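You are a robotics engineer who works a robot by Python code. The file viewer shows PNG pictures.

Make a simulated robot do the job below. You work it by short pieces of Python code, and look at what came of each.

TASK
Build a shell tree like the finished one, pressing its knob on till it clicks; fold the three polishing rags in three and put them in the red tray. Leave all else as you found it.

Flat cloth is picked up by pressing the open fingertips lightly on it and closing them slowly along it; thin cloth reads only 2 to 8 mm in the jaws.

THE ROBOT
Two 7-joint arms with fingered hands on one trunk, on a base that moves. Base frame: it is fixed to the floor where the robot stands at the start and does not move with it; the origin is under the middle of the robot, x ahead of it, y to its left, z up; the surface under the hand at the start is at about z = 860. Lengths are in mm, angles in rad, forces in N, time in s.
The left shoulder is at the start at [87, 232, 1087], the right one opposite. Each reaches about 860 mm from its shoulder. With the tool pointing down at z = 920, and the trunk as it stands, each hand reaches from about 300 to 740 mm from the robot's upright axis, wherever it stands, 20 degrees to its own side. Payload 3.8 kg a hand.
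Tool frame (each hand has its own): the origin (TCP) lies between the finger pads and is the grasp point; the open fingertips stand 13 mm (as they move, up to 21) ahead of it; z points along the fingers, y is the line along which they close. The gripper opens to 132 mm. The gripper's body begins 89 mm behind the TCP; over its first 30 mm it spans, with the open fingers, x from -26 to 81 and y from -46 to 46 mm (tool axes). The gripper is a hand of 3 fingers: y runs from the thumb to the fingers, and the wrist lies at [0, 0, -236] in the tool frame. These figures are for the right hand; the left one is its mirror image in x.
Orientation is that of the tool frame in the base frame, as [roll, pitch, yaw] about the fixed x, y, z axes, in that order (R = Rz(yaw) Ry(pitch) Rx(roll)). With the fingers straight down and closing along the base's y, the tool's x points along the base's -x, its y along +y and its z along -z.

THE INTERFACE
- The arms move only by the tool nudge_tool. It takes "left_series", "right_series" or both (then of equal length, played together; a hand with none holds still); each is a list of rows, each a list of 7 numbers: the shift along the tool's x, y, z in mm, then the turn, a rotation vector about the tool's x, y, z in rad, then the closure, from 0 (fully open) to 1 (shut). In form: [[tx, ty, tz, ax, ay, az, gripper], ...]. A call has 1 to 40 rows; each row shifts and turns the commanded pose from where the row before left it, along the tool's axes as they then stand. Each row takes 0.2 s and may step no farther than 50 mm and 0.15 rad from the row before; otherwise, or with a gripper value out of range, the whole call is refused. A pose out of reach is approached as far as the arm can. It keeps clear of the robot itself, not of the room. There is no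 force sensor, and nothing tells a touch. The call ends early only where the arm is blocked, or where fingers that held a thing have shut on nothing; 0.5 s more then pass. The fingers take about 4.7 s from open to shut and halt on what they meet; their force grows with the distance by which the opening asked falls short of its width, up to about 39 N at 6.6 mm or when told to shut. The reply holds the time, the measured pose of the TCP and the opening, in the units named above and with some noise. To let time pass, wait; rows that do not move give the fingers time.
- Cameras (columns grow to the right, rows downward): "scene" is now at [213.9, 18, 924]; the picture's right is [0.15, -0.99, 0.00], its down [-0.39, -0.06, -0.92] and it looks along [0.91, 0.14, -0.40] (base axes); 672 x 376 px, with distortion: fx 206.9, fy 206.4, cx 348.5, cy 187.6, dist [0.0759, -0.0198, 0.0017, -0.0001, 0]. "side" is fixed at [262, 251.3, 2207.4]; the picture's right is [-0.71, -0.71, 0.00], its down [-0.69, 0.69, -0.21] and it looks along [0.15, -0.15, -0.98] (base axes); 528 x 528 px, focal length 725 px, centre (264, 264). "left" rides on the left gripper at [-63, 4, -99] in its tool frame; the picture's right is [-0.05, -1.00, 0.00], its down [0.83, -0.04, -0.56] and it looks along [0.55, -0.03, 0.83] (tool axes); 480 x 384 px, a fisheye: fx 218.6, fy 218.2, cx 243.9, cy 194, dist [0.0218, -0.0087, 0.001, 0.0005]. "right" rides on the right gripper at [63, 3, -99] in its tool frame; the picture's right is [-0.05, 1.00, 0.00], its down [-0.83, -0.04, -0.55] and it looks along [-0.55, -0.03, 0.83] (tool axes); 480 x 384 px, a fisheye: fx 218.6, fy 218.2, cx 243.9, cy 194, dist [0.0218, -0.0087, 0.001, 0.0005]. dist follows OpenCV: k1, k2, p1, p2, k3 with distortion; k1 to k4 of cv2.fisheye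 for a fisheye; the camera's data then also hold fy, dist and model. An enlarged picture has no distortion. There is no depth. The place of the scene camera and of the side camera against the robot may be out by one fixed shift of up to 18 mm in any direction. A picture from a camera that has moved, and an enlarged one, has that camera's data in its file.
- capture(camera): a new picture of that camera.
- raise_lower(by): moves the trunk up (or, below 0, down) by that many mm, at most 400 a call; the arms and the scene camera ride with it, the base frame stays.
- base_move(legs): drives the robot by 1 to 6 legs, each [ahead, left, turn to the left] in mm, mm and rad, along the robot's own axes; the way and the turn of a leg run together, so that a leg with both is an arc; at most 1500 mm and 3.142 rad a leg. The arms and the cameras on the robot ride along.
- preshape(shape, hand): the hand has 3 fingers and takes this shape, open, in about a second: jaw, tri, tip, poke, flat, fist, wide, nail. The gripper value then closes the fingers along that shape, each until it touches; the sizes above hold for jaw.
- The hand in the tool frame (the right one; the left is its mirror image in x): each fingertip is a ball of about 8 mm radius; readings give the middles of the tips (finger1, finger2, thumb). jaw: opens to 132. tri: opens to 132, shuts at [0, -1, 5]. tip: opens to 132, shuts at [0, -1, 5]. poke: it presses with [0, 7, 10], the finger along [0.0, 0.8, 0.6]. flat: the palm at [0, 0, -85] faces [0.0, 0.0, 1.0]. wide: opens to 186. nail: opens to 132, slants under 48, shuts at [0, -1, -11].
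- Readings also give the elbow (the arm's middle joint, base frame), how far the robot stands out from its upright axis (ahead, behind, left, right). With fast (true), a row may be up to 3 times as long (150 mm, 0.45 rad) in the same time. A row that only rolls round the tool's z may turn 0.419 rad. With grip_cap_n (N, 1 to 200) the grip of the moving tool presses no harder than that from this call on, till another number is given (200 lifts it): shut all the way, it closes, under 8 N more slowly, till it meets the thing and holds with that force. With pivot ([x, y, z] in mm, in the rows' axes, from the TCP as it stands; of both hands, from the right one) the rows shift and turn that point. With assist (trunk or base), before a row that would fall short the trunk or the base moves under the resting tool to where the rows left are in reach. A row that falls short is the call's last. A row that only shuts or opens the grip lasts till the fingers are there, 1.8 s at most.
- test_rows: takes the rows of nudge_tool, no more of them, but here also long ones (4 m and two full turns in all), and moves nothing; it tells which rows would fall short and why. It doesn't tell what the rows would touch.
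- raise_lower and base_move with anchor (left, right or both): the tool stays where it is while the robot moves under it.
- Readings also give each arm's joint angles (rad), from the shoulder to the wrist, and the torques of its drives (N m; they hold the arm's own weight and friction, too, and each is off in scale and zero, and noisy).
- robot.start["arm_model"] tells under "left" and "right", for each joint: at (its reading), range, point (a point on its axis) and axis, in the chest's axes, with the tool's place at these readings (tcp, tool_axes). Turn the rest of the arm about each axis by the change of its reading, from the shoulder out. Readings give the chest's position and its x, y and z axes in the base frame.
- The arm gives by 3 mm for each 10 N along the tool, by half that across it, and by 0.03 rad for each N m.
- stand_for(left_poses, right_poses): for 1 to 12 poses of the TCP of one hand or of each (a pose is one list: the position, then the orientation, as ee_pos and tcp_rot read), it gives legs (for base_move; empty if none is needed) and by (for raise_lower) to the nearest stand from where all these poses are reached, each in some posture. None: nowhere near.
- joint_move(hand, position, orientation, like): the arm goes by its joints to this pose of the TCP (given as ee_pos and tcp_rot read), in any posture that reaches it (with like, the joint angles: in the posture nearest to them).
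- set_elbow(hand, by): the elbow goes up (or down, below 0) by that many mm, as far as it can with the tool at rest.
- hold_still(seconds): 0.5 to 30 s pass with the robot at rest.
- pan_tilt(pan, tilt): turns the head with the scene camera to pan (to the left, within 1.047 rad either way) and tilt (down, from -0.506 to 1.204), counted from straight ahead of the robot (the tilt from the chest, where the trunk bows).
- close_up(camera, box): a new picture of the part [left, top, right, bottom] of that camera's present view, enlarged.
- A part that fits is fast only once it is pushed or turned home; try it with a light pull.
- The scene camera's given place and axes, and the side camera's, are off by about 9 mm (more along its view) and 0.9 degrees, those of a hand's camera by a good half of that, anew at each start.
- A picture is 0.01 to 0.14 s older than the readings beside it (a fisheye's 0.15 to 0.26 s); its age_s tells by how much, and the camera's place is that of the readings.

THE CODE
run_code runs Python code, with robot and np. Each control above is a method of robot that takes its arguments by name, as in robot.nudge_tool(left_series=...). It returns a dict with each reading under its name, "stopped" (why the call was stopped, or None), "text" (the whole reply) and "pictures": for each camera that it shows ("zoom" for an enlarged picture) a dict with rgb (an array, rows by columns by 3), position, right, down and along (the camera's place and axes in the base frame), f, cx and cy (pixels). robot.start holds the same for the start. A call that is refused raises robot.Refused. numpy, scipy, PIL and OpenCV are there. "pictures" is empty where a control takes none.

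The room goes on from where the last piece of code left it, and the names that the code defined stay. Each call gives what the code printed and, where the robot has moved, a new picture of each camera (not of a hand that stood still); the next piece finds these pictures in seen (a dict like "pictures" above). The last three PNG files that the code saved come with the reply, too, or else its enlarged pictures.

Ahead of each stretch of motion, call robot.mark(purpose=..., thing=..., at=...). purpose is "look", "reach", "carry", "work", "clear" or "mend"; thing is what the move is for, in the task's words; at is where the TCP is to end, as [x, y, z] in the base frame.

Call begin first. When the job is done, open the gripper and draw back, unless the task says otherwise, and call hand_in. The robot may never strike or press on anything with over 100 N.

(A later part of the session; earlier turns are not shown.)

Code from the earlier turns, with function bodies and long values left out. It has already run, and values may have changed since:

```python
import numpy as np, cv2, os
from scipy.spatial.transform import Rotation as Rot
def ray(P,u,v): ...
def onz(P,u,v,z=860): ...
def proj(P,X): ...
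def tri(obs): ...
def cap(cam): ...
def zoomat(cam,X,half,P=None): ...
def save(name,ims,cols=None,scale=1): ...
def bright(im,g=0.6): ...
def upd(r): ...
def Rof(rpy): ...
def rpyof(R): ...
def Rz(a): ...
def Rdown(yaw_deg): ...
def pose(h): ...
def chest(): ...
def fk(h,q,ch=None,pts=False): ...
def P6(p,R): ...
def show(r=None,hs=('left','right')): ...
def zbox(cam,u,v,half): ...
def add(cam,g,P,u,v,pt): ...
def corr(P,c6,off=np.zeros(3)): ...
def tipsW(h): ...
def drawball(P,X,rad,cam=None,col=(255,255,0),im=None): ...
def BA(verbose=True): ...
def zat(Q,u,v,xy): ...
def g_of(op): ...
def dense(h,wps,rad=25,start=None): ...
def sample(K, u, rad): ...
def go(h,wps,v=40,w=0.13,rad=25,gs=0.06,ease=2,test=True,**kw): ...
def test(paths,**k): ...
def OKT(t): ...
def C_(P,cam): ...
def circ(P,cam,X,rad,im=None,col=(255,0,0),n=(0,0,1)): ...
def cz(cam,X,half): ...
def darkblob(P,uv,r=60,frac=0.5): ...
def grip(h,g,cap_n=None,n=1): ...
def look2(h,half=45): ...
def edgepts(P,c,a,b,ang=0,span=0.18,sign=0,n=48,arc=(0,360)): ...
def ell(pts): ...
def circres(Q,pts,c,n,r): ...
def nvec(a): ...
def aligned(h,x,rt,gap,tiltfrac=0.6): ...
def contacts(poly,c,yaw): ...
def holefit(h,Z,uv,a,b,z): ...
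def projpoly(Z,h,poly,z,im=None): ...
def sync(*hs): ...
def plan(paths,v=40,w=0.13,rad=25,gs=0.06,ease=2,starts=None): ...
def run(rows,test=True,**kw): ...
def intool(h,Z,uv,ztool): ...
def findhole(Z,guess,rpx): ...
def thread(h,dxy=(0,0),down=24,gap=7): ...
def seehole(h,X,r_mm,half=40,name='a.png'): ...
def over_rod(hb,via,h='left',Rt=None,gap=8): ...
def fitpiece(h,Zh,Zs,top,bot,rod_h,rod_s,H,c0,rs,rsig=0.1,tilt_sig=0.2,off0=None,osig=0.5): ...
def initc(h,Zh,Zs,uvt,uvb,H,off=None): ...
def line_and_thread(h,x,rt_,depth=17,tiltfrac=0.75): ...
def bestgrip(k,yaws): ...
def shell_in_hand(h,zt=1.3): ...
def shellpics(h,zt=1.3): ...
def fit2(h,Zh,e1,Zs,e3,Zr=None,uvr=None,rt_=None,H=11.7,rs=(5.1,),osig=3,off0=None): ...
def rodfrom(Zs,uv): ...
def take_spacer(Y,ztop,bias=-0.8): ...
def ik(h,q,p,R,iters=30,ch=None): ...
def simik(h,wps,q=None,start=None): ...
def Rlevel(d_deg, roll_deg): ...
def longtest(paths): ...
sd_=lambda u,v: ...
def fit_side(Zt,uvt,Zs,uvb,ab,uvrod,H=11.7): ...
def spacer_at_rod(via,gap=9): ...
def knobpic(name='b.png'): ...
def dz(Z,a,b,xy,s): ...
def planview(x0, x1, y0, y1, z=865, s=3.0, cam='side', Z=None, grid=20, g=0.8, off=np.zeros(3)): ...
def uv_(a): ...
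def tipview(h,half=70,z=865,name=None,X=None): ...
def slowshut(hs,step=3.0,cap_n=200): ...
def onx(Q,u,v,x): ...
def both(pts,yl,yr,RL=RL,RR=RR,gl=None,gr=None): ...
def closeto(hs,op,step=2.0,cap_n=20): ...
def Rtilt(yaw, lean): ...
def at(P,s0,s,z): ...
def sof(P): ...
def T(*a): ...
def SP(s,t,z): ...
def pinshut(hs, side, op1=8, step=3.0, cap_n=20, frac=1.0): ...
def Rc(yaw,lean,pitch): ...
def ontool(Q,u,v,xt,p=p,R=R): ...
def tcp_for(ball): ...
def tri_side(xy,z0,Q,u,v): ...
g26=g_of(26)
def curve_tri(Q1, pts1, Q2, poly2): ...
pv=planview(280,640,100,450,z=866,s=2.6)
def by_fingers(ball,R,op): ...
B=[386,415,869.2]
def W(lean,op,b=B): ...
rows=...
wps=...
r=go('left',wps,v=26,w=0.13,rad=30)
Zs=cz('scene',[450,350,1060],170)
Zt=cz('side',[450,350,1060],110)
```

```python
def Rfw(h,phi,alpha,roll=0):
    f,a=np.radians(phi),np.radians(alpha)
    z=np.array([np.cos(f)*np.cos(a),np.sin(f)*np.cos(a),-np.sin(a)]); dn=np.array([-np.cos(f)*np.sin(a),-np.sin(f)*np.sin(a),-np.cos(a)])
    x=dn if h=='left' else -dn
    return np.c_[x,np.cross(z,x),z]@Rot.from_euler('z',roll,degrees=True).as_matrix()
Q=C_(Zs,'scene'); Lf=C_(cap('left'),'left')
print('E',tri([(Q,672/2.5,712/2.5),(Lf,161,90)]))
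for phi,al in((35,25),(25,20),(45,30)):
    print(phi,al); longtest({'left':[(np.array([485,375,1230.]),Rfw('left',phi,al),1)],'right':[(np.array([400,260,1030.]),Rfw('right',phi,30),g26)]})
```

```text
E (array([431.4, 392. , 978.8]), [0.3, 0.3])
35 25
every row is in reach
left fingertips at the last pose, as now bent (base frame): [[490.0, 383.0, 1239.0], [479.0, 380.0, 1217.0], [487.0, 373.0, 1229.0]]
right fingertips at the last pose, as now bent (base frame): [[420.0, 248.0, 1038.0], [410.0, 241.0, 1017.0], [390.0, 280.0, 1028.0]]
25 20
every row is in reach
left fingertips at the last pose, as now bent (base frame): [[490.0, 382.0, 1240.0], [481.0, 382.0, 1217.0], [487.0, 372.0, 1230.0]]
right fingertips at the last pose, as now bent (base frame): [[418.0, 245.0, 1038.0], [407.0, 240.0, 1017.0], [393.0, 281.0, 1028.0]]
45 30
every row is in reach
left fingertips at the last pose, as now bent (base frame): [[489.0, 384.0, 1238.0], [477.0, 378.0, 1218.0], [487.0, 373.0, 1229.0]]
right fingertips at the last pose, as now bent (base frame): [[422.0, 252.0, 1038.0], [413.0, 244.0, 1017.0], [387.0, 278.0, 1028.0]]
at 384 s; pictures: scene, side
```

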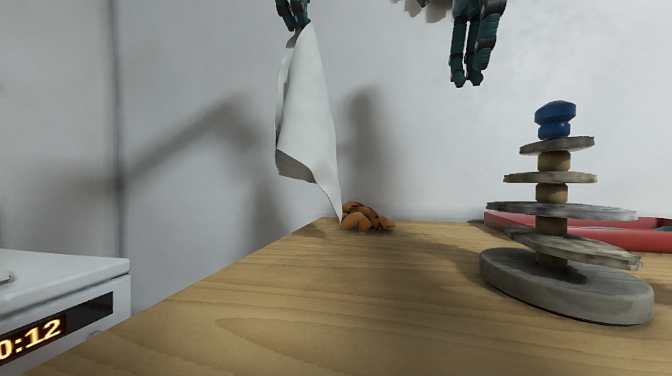

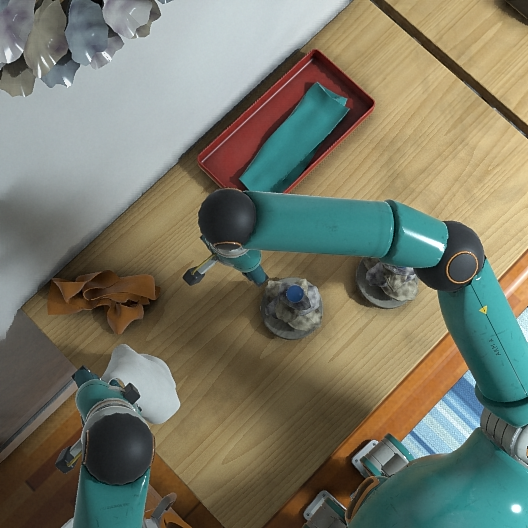

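```python
robot.mark(purpose='reach',thing='white polishing rag (second corner)',at=[420,320,1000])
paths={'left':[(np.array([480,370,1235.]),Rfw('left',35,22),1)],'right':[(np.array([360,215,1085.]),Rfw('right',35,30),g26)]}
r=run(plan(paths,v=22,w=0.11)); r=upd(robot.hold_still(seconds=1.0)); show(r,['left','right'])
Zs=cz('scene',[460,350,1060],185); Zt=cz('side',[460,350,1060],110)
save('a.png',[bright(Zs,.9)],1,2.5); save('b.png',[bright(Zt,.9)],1,1.6); save('c.png',[bright(cap('left'),.8),bright(cap('right'),.8)],2,2)
```

```text
stopped: None t 388.4
left [ 479.8  369.5 1235.2] yaw 35.9 tilt 68.0 open 0.0 tips [[-12.2, 3.7, 4.9], [11.9, 8.5, 5.6], [0.3, -1.7, 0.8]] q [2.882, 0.925, -1.815, 1.759, -1.908, 1.787, 0.208] elbow [183.0, 519.2, 1333.1]
right [ 359.   214.5 1085.5] yaw -145.0 tilt 59.9 open 24.8 tips [[12.1, 21.1, 5.3], [-12.3, 21.2, 4.3], [-0.3, -21.9, 4.1]] q [2.328, 1.194, -1.269, 2.449, 1.03, -1.176, 3.004] elbow [225.0, -199.1, 1215.0]
base [-102.7, 208.2, 0.001] chest [-62.4, 208.1, 1073.7]
at 389 s; pictures: scene, right, left, side, a.png, b.png, c.png
```

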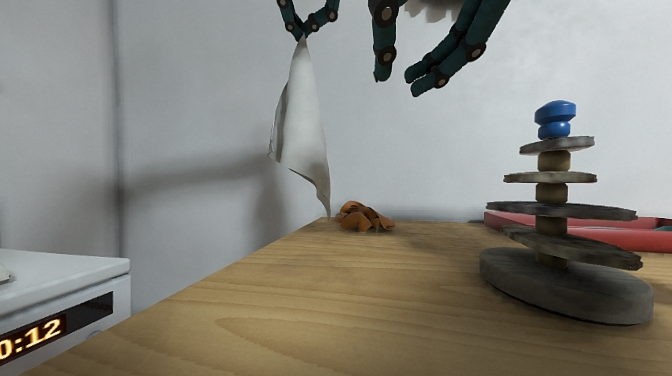

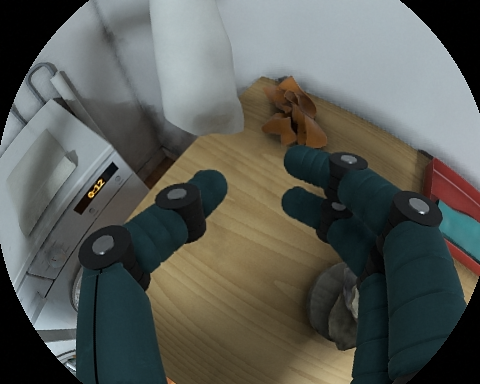

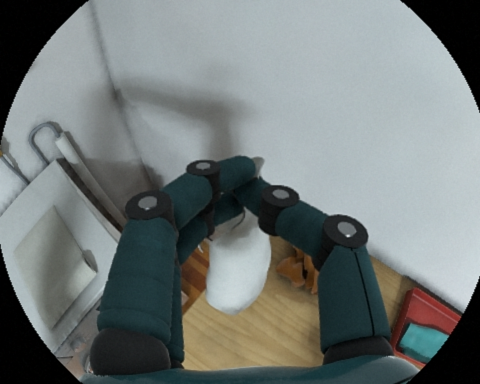

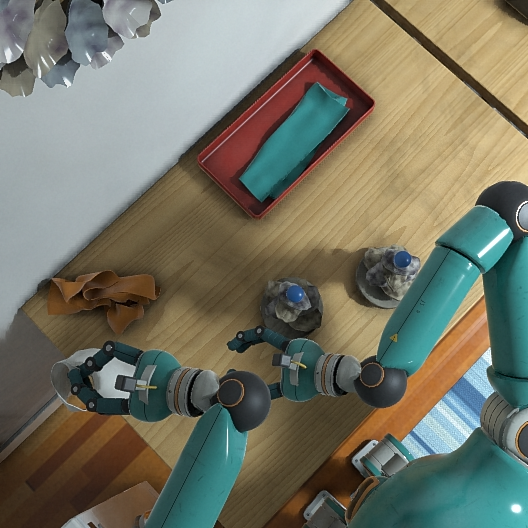

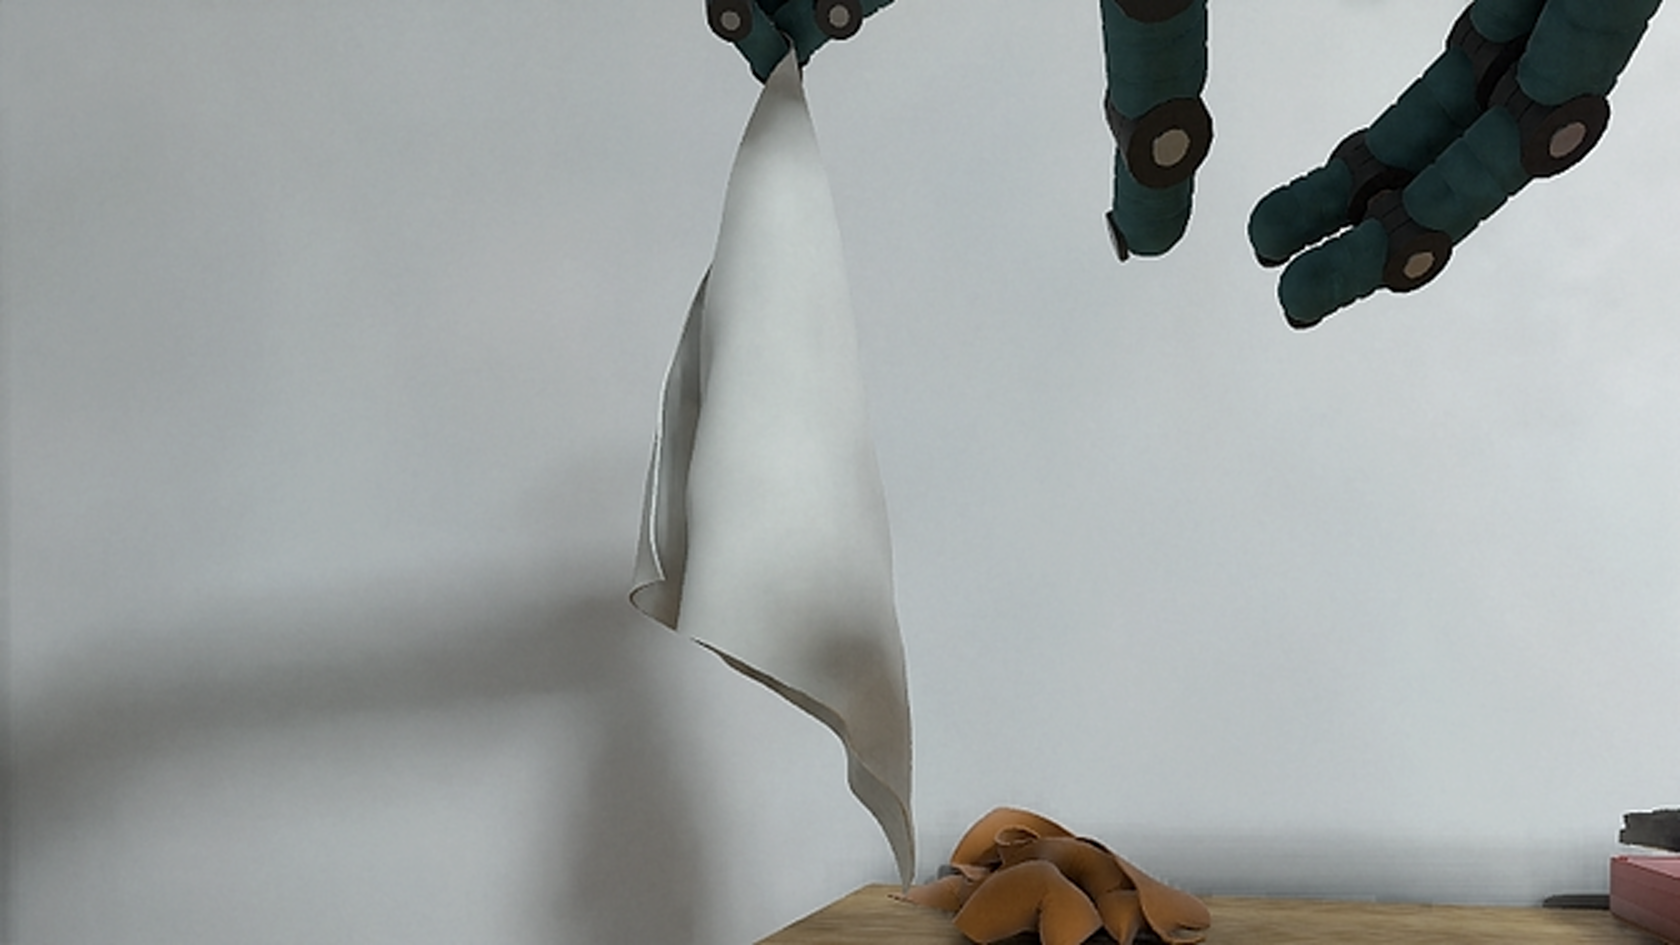

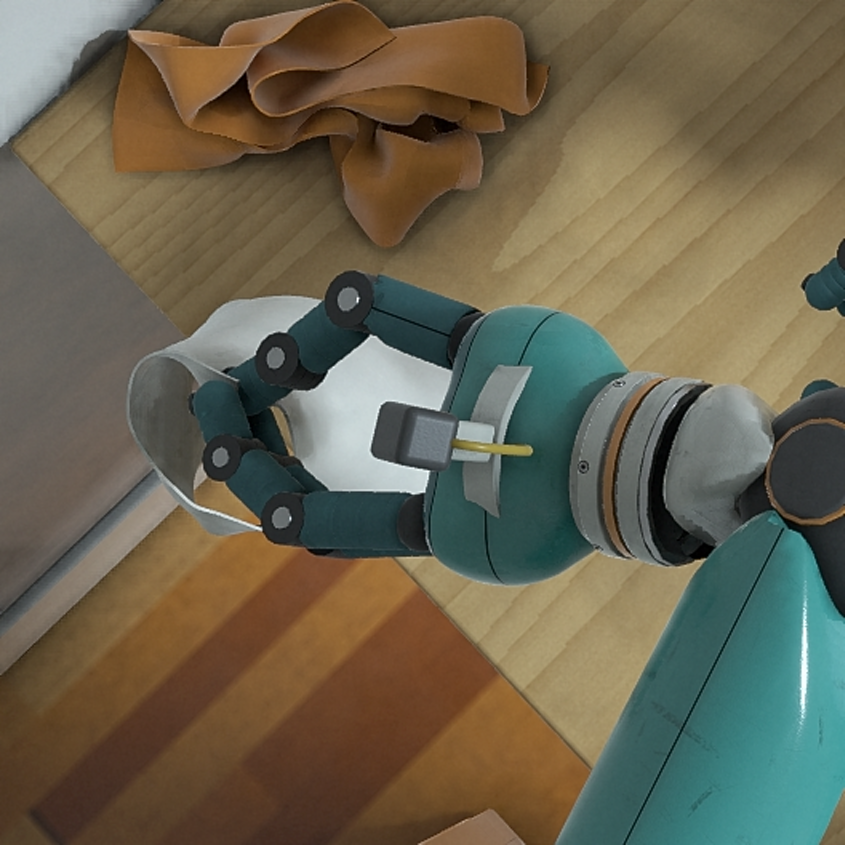

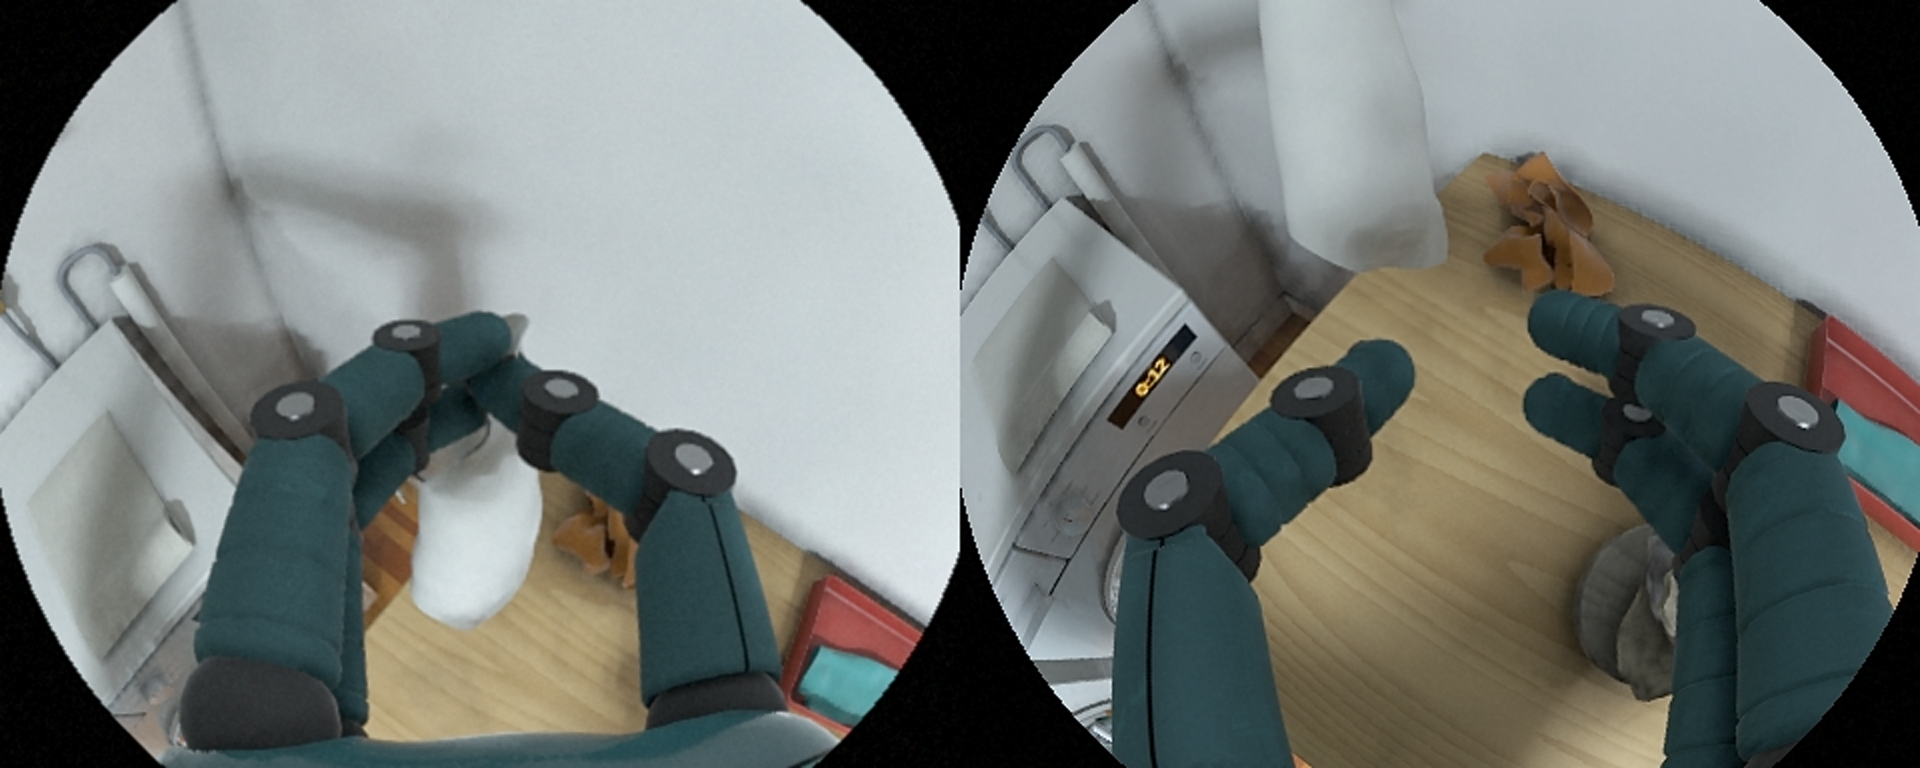

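```python
Ry=lambda a: Rot.from_euler('y',a,degrees=True).as_matrix()
robot.mark(purpose='work',thing='white polishing rag (turn it to lay it open side up)',at=[490,310,1222])
paths={'left':[(np.array([490,345,1232.]),Rfw('left',-15,32),1),(np.array([495,310,1222.]),Ry(-25)@Rfw('left',-95,55),1)],
       'right':[(np.array([380,175,1100.]),Rfw('right',35,60),g26),(np.array([400,140,1110.]),Rdown(-90),g26)]}
longtest(paths)
r=run(plan(paths,v=22,w=0.11)); r=upd(robot.hold_still(seconds=0.6)); show(r,['left','right'])
Zs=cz('scene',[480,310,1060],185); Zt=cz('side',[480,310,1060],110)
save('a.png',[bright(Zs,.9)],1,2); save('b.png',[bright(Zt,.9)],1,1.6); save('c.png',[bright(cap('left'),.8),bright(cap('right'),.8)],2,2)
```

```text
every row is in reach
left fingertips at the last pose, as now bent (base frame): [[496.0, 297.0, 1227.0], [507.0, 316.0, 1216.0], [493.0, 309.0, 1221.0]]
right fingertips at the last pose, as now bent (base frame): [[420.0, 152.0, 1105.0], [420.0, 128.0, 1105.0], [377.0, 140.0, 1106.0]]
   left measured - commanded [-0.9 -1.2 -0.1] ang 0.004
stopped: None t 395.3
left [ 494.1  308.7 1222.1] yaw -110.7 tilt 40.4 open 0.0 tips [[-12.2, 3.7, 4.9], [11.9, 8.5, 5.6], [0.2, -1.8, 0.7]] q [2.414, 1.129, -1.18, 1.234, -1.051, 1.447, -2.555] elbow [224.0, 595.8, 1238.1]
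right [ 399.7  139.5 1110.4] yaw -90.1 tilt 0.3 open 24.8 tips [[12.1, 21.1, 5.3], [-12.3, 21.2, 4.3], [-0.3, -21.9, 4.1]] q [2.468, 0.883, -1.321, 1.386, 2.021, -1.869, 1.131] elbow [255.1, -103.2, 1247.0]
base [-102.7, 208.2, 0.001] chest [-62.5, 208.1, 1074.1]
at 396 s; pictures: scene, right, left, side, a.png, b.png, c.png
```

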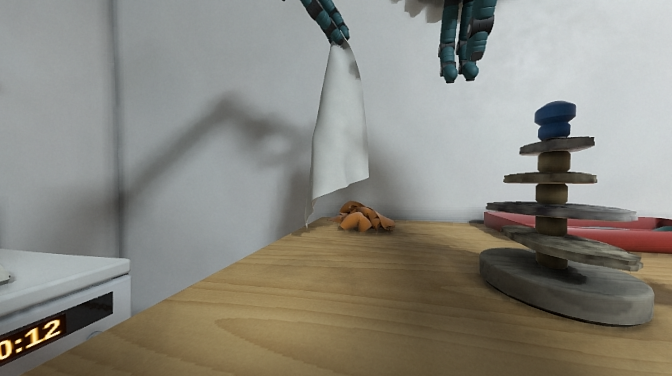

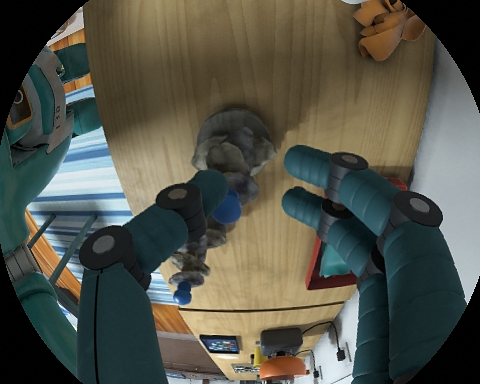

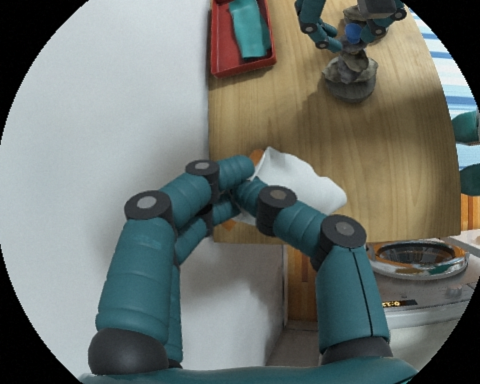

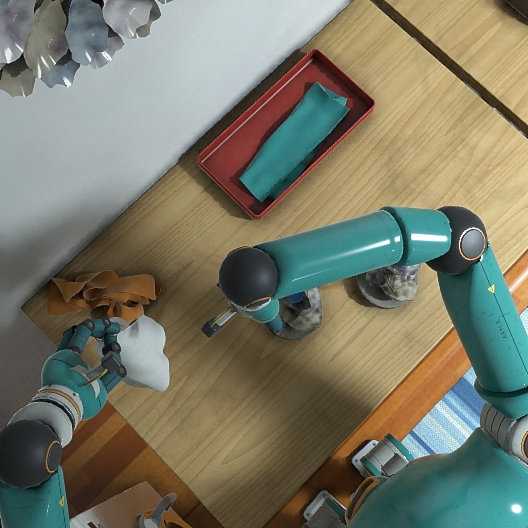

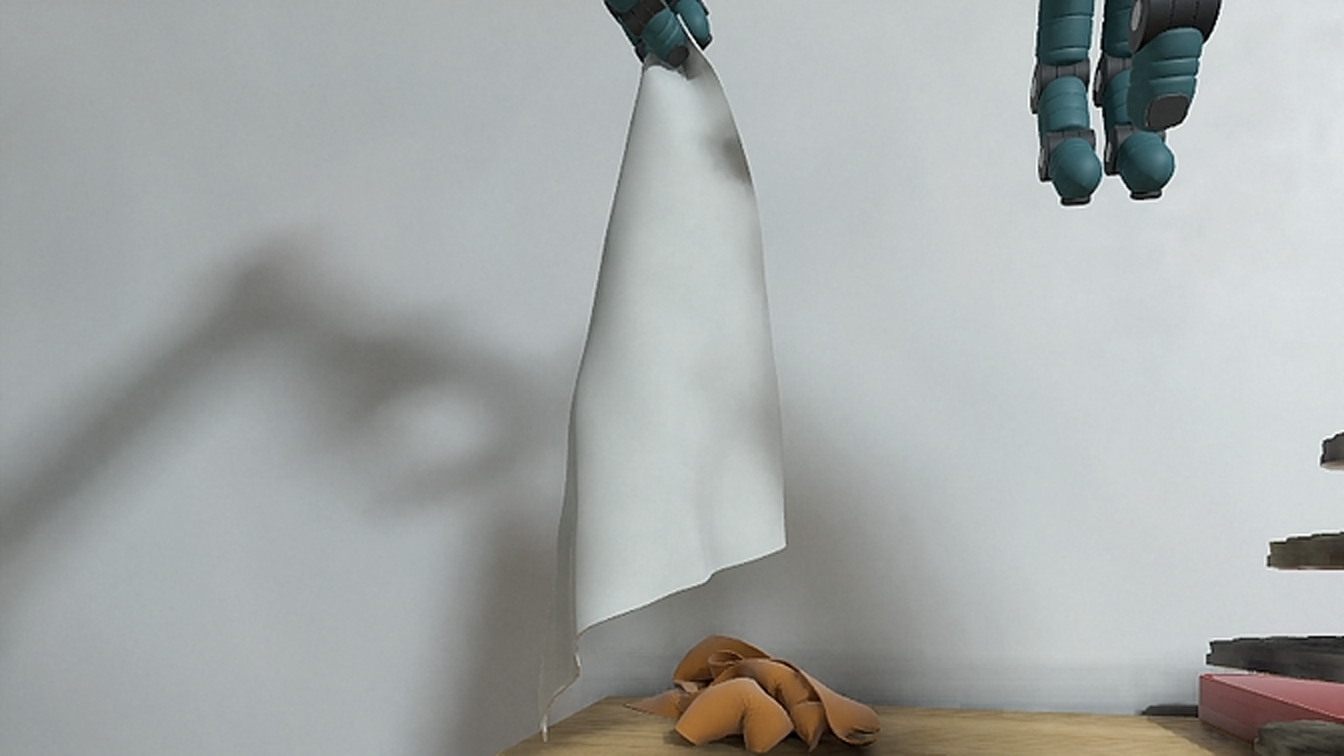

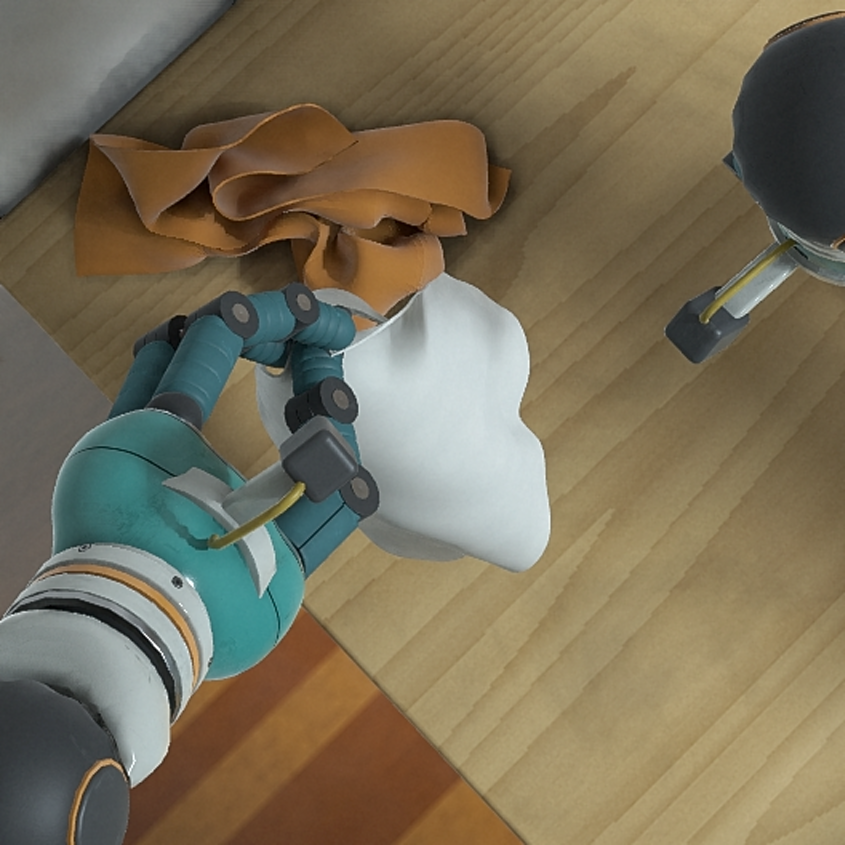

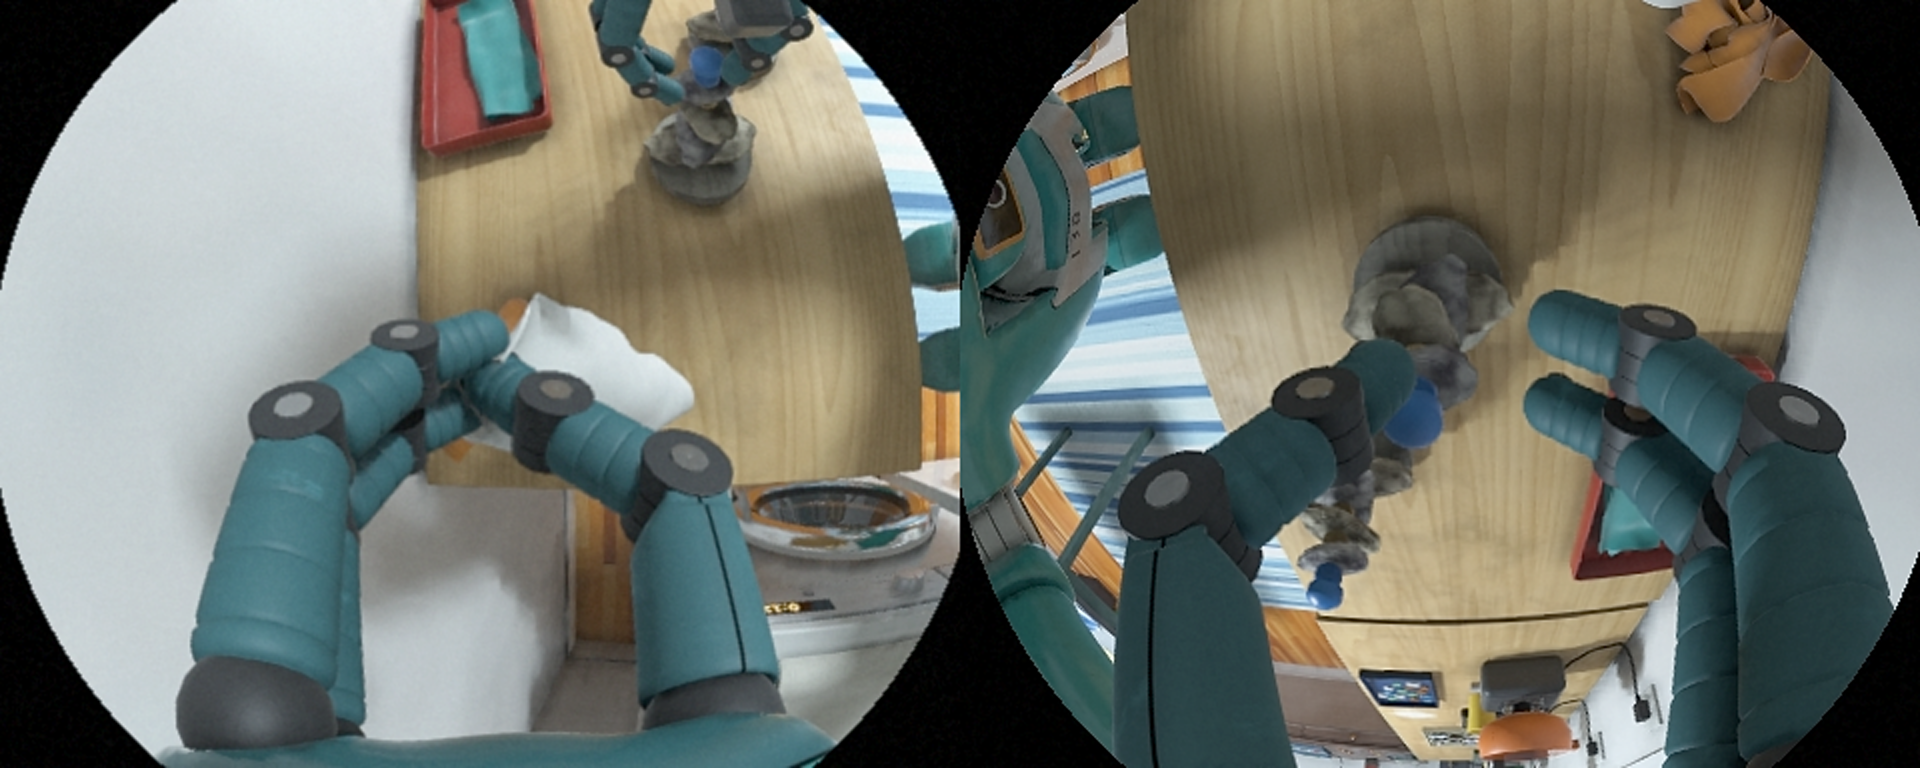

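```python
show()
S=cap('scene'); T=cap('side'); L=cap('left'); Rr=cap('right')
Zs=cz('scene',[500,310,1050],110)
Zt=cz('side',[500,300,1000],70)
save('a.png',[bright(S,0.8),bright(T,0.8),bright(L,0.8),bright(Rr,0.8)],2,1.4)
save('b.png',[bright(Zs,0.9)],1,2)
save('c.png',[bright(Zt,0.9)],1,1.6)
print(Zs['rgb'].shape,Zt['rgb'].shape)
```

```text
left [ 494.1  308.7 1222.1] yaw -110.7 tilt 40.4 open 0.0 tips [[-12.2, 3.7, 4.9], [11.9, 8.5, 5.6], [0.2, -1.8, 0.7]] q [2.414, 1.129, -1.18, 1.234, -1.051, 1.447, -2.555] elbow [224.0, 595.8, 1238.1]
right [ 399.7  139.5 1110.4] yaw -90.1 tilt 0.3 open 24.8 tips [[12.1, 21.1, 5.3], [-12.3, 21.2, 4.3], [-0.3, -21.9, 4.1]] q [2.468, 0.883, -1.321, 1.386, 2.021, -1.869, 1.131] elbow [255.1, -103.2, 1247.0]
base [-102.7, 208.2, 0.001] chest [-62.5, 208.1, 1074.1]
(378, 672, 3) (528, 528, 3)
at 397 s; pictures: a.png, b.png, c.png
```

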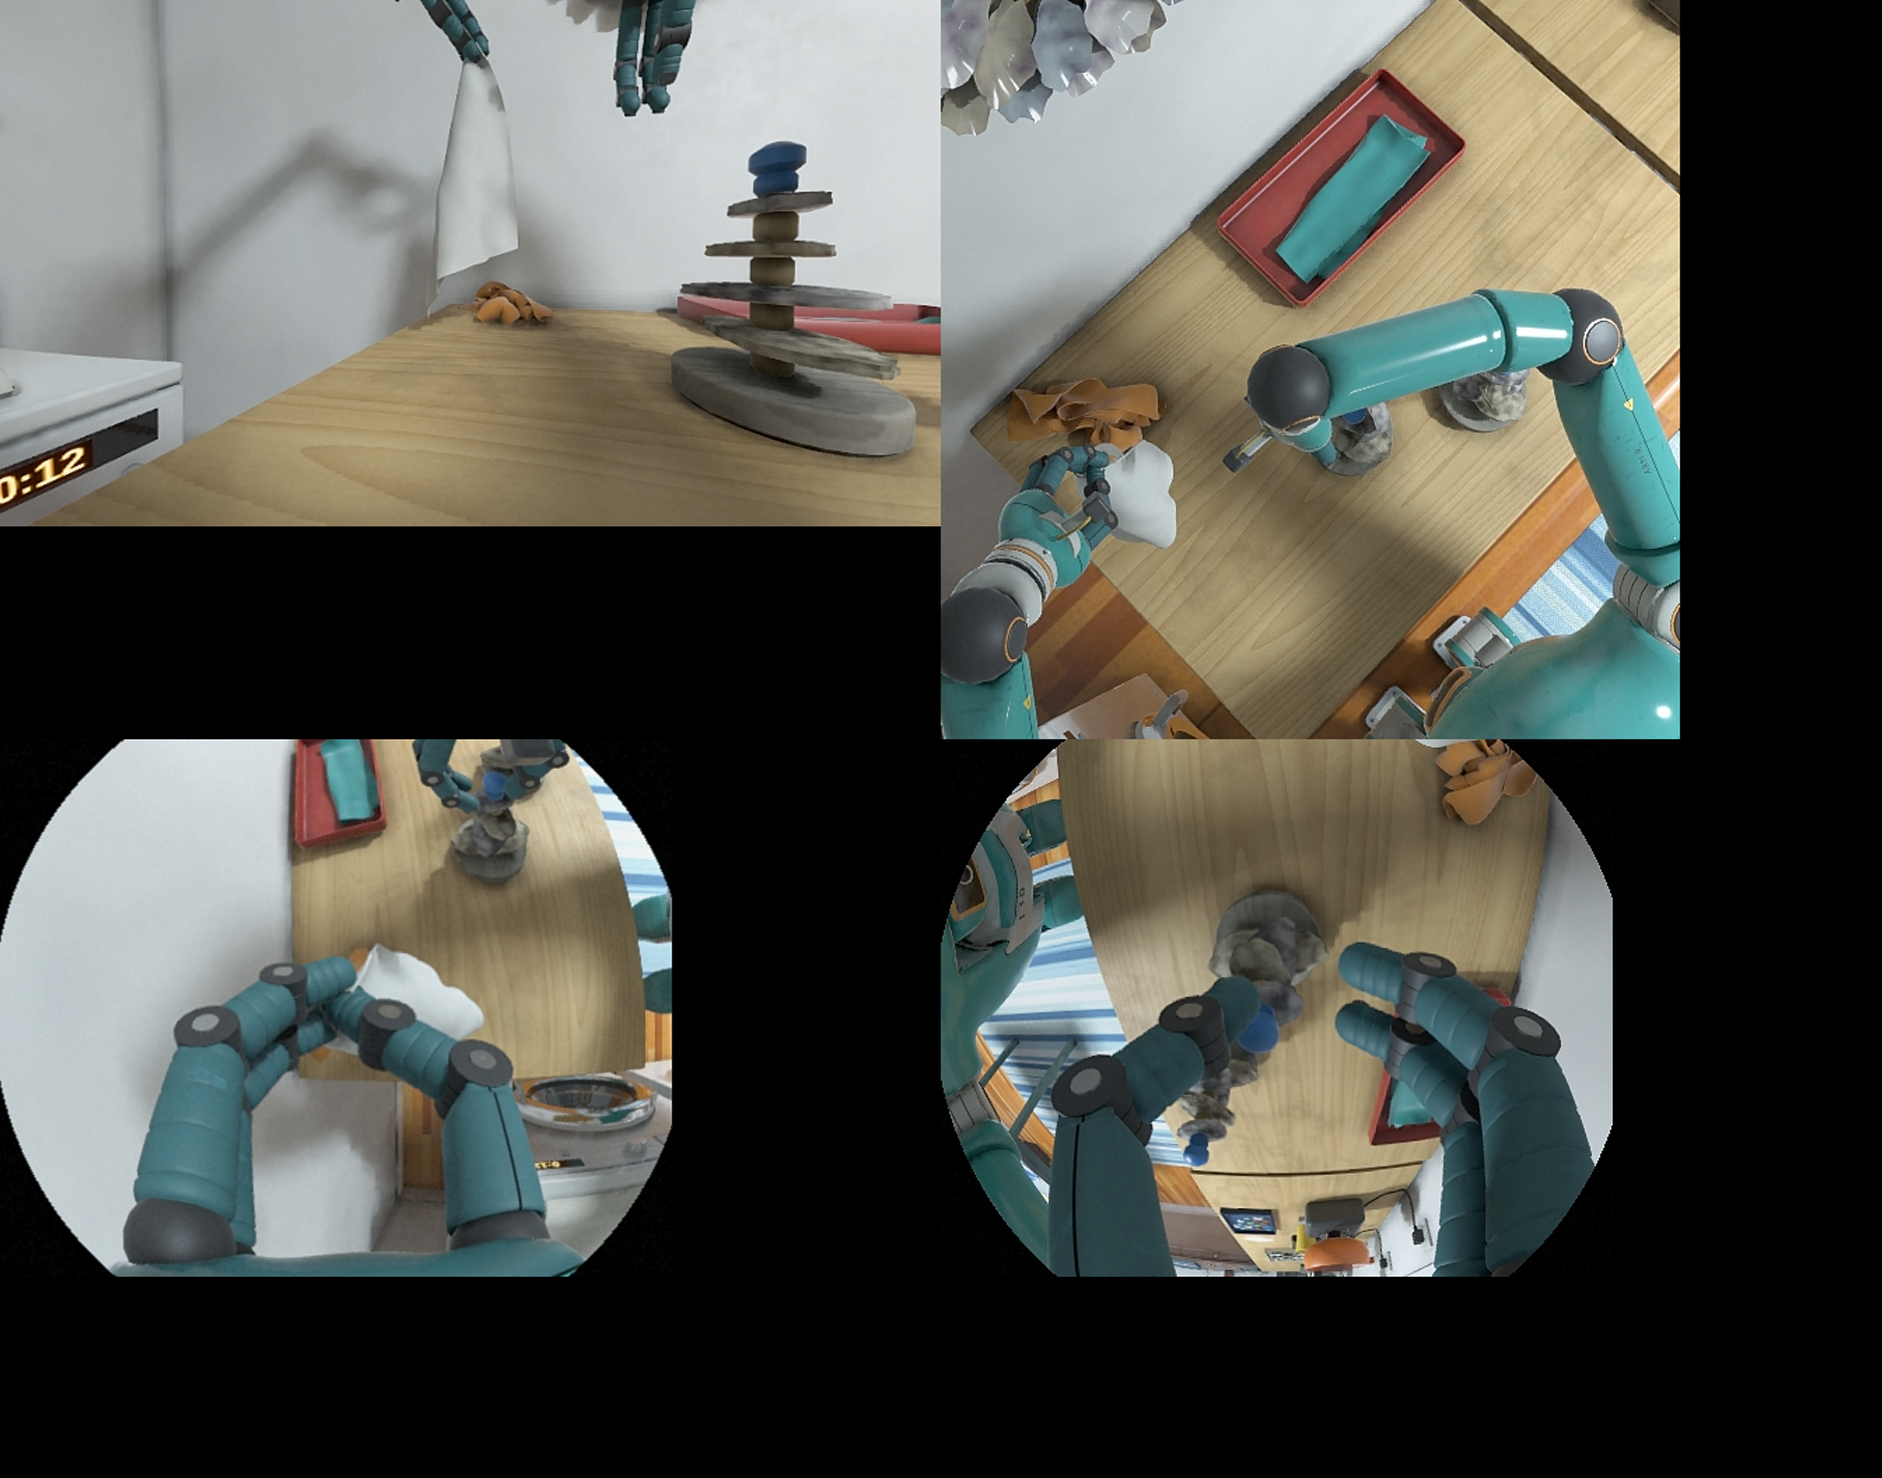

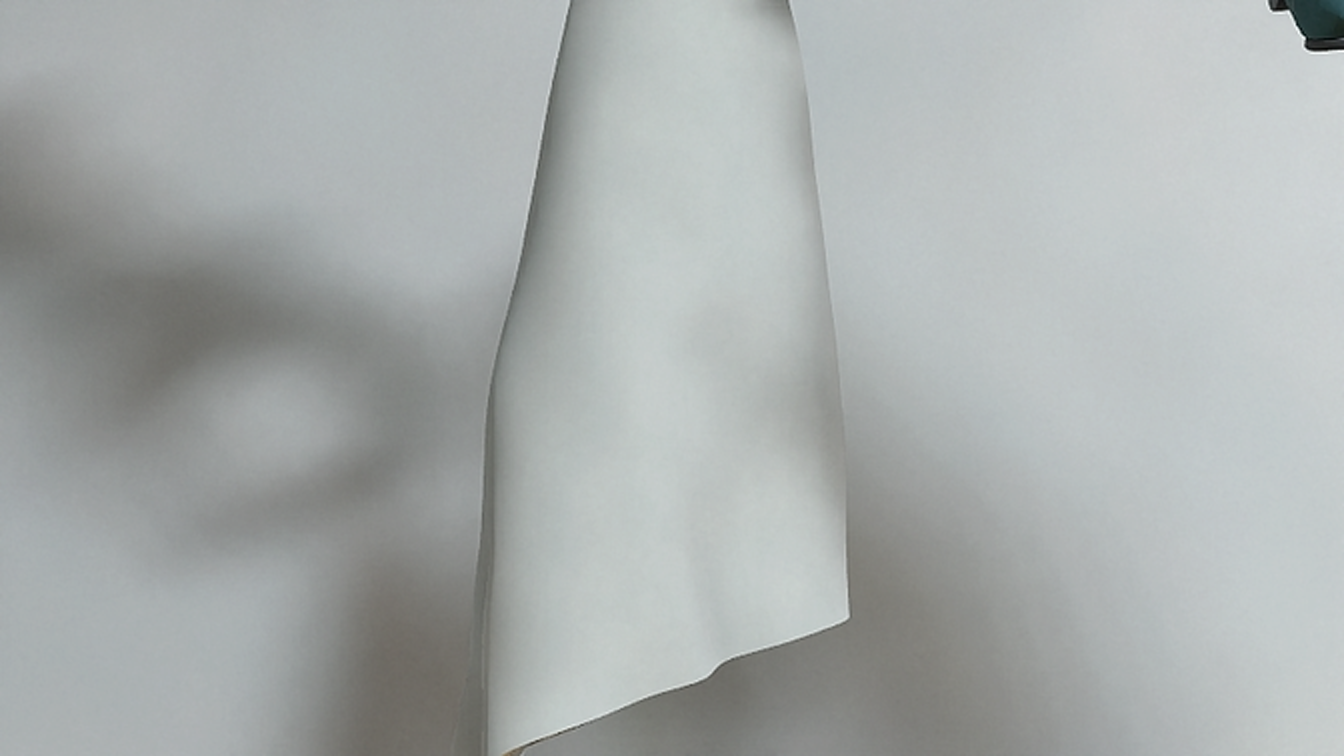

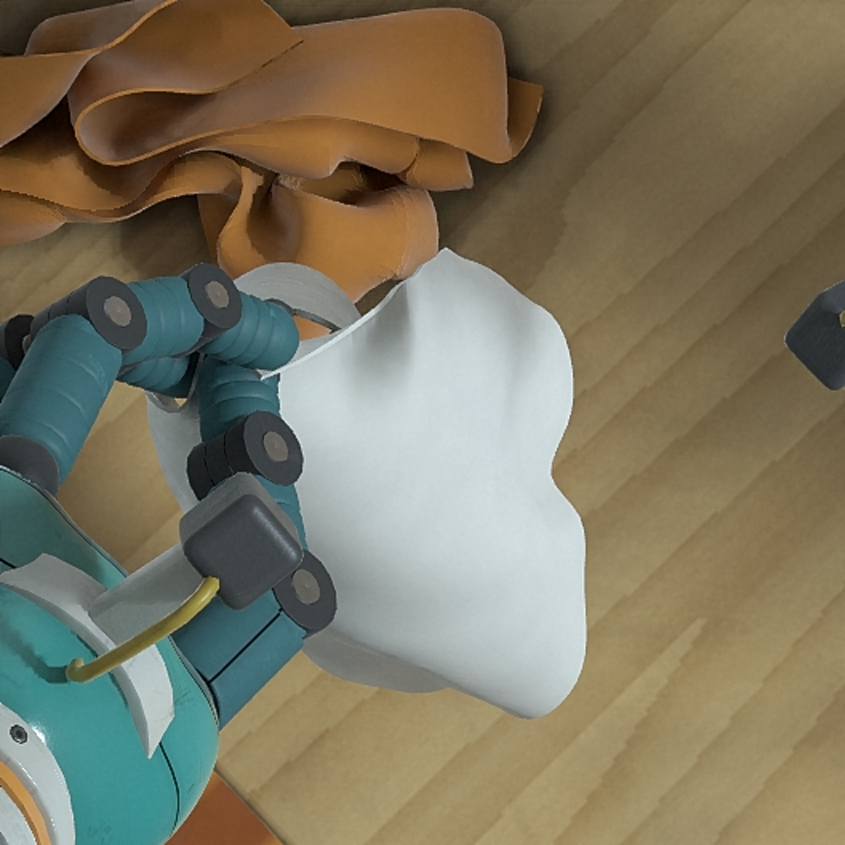

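```python
Qs=C_(Zs,'scene'); Qt=C_(Zt,'side')
print(tri([(Qs,850/2,618/2),(Qt,446/1.6,248/1.6)]))
print(tri([(Qs,850/2,618/2),(Qt,548/1.6,312/1.6)]))
Zl=cz('left',[505,275,1020],55); Ql=C_(Zl,'left')
print(Zl['rgb'].shape)
Zt2=cz('side',[520,280,1050],44)
save('a.png',[bright(Zl,1.0)],1,2)
save('b.png',[bright(Zt2,1.2)],1,2)
for z in (1200,1150,1100,1050,1000,980,960): print(z,onz(Qt,446/1.6,248/1.6,z))
```

```text
(array([535.8, 260.5, 978.7]), [1.8, 1.8])
(array([502.3, 255.2, 977.9]), [0.7, 0.7])
(480, 480, 3)
1200 [ 485.4  259.4 1200. ]
1150 [ 496.8  260.1 1150. ]
1100 [ 508.1  260.8 1100. ]
1050 [ 519.5  261.4 1050. ]
1000 [ 530.8  262.1 1000. ]
980 [535.4 262.3 980. ]
960 [539.9 262.6 960. ]
at 397 s; pictures: a.png, b.png
```

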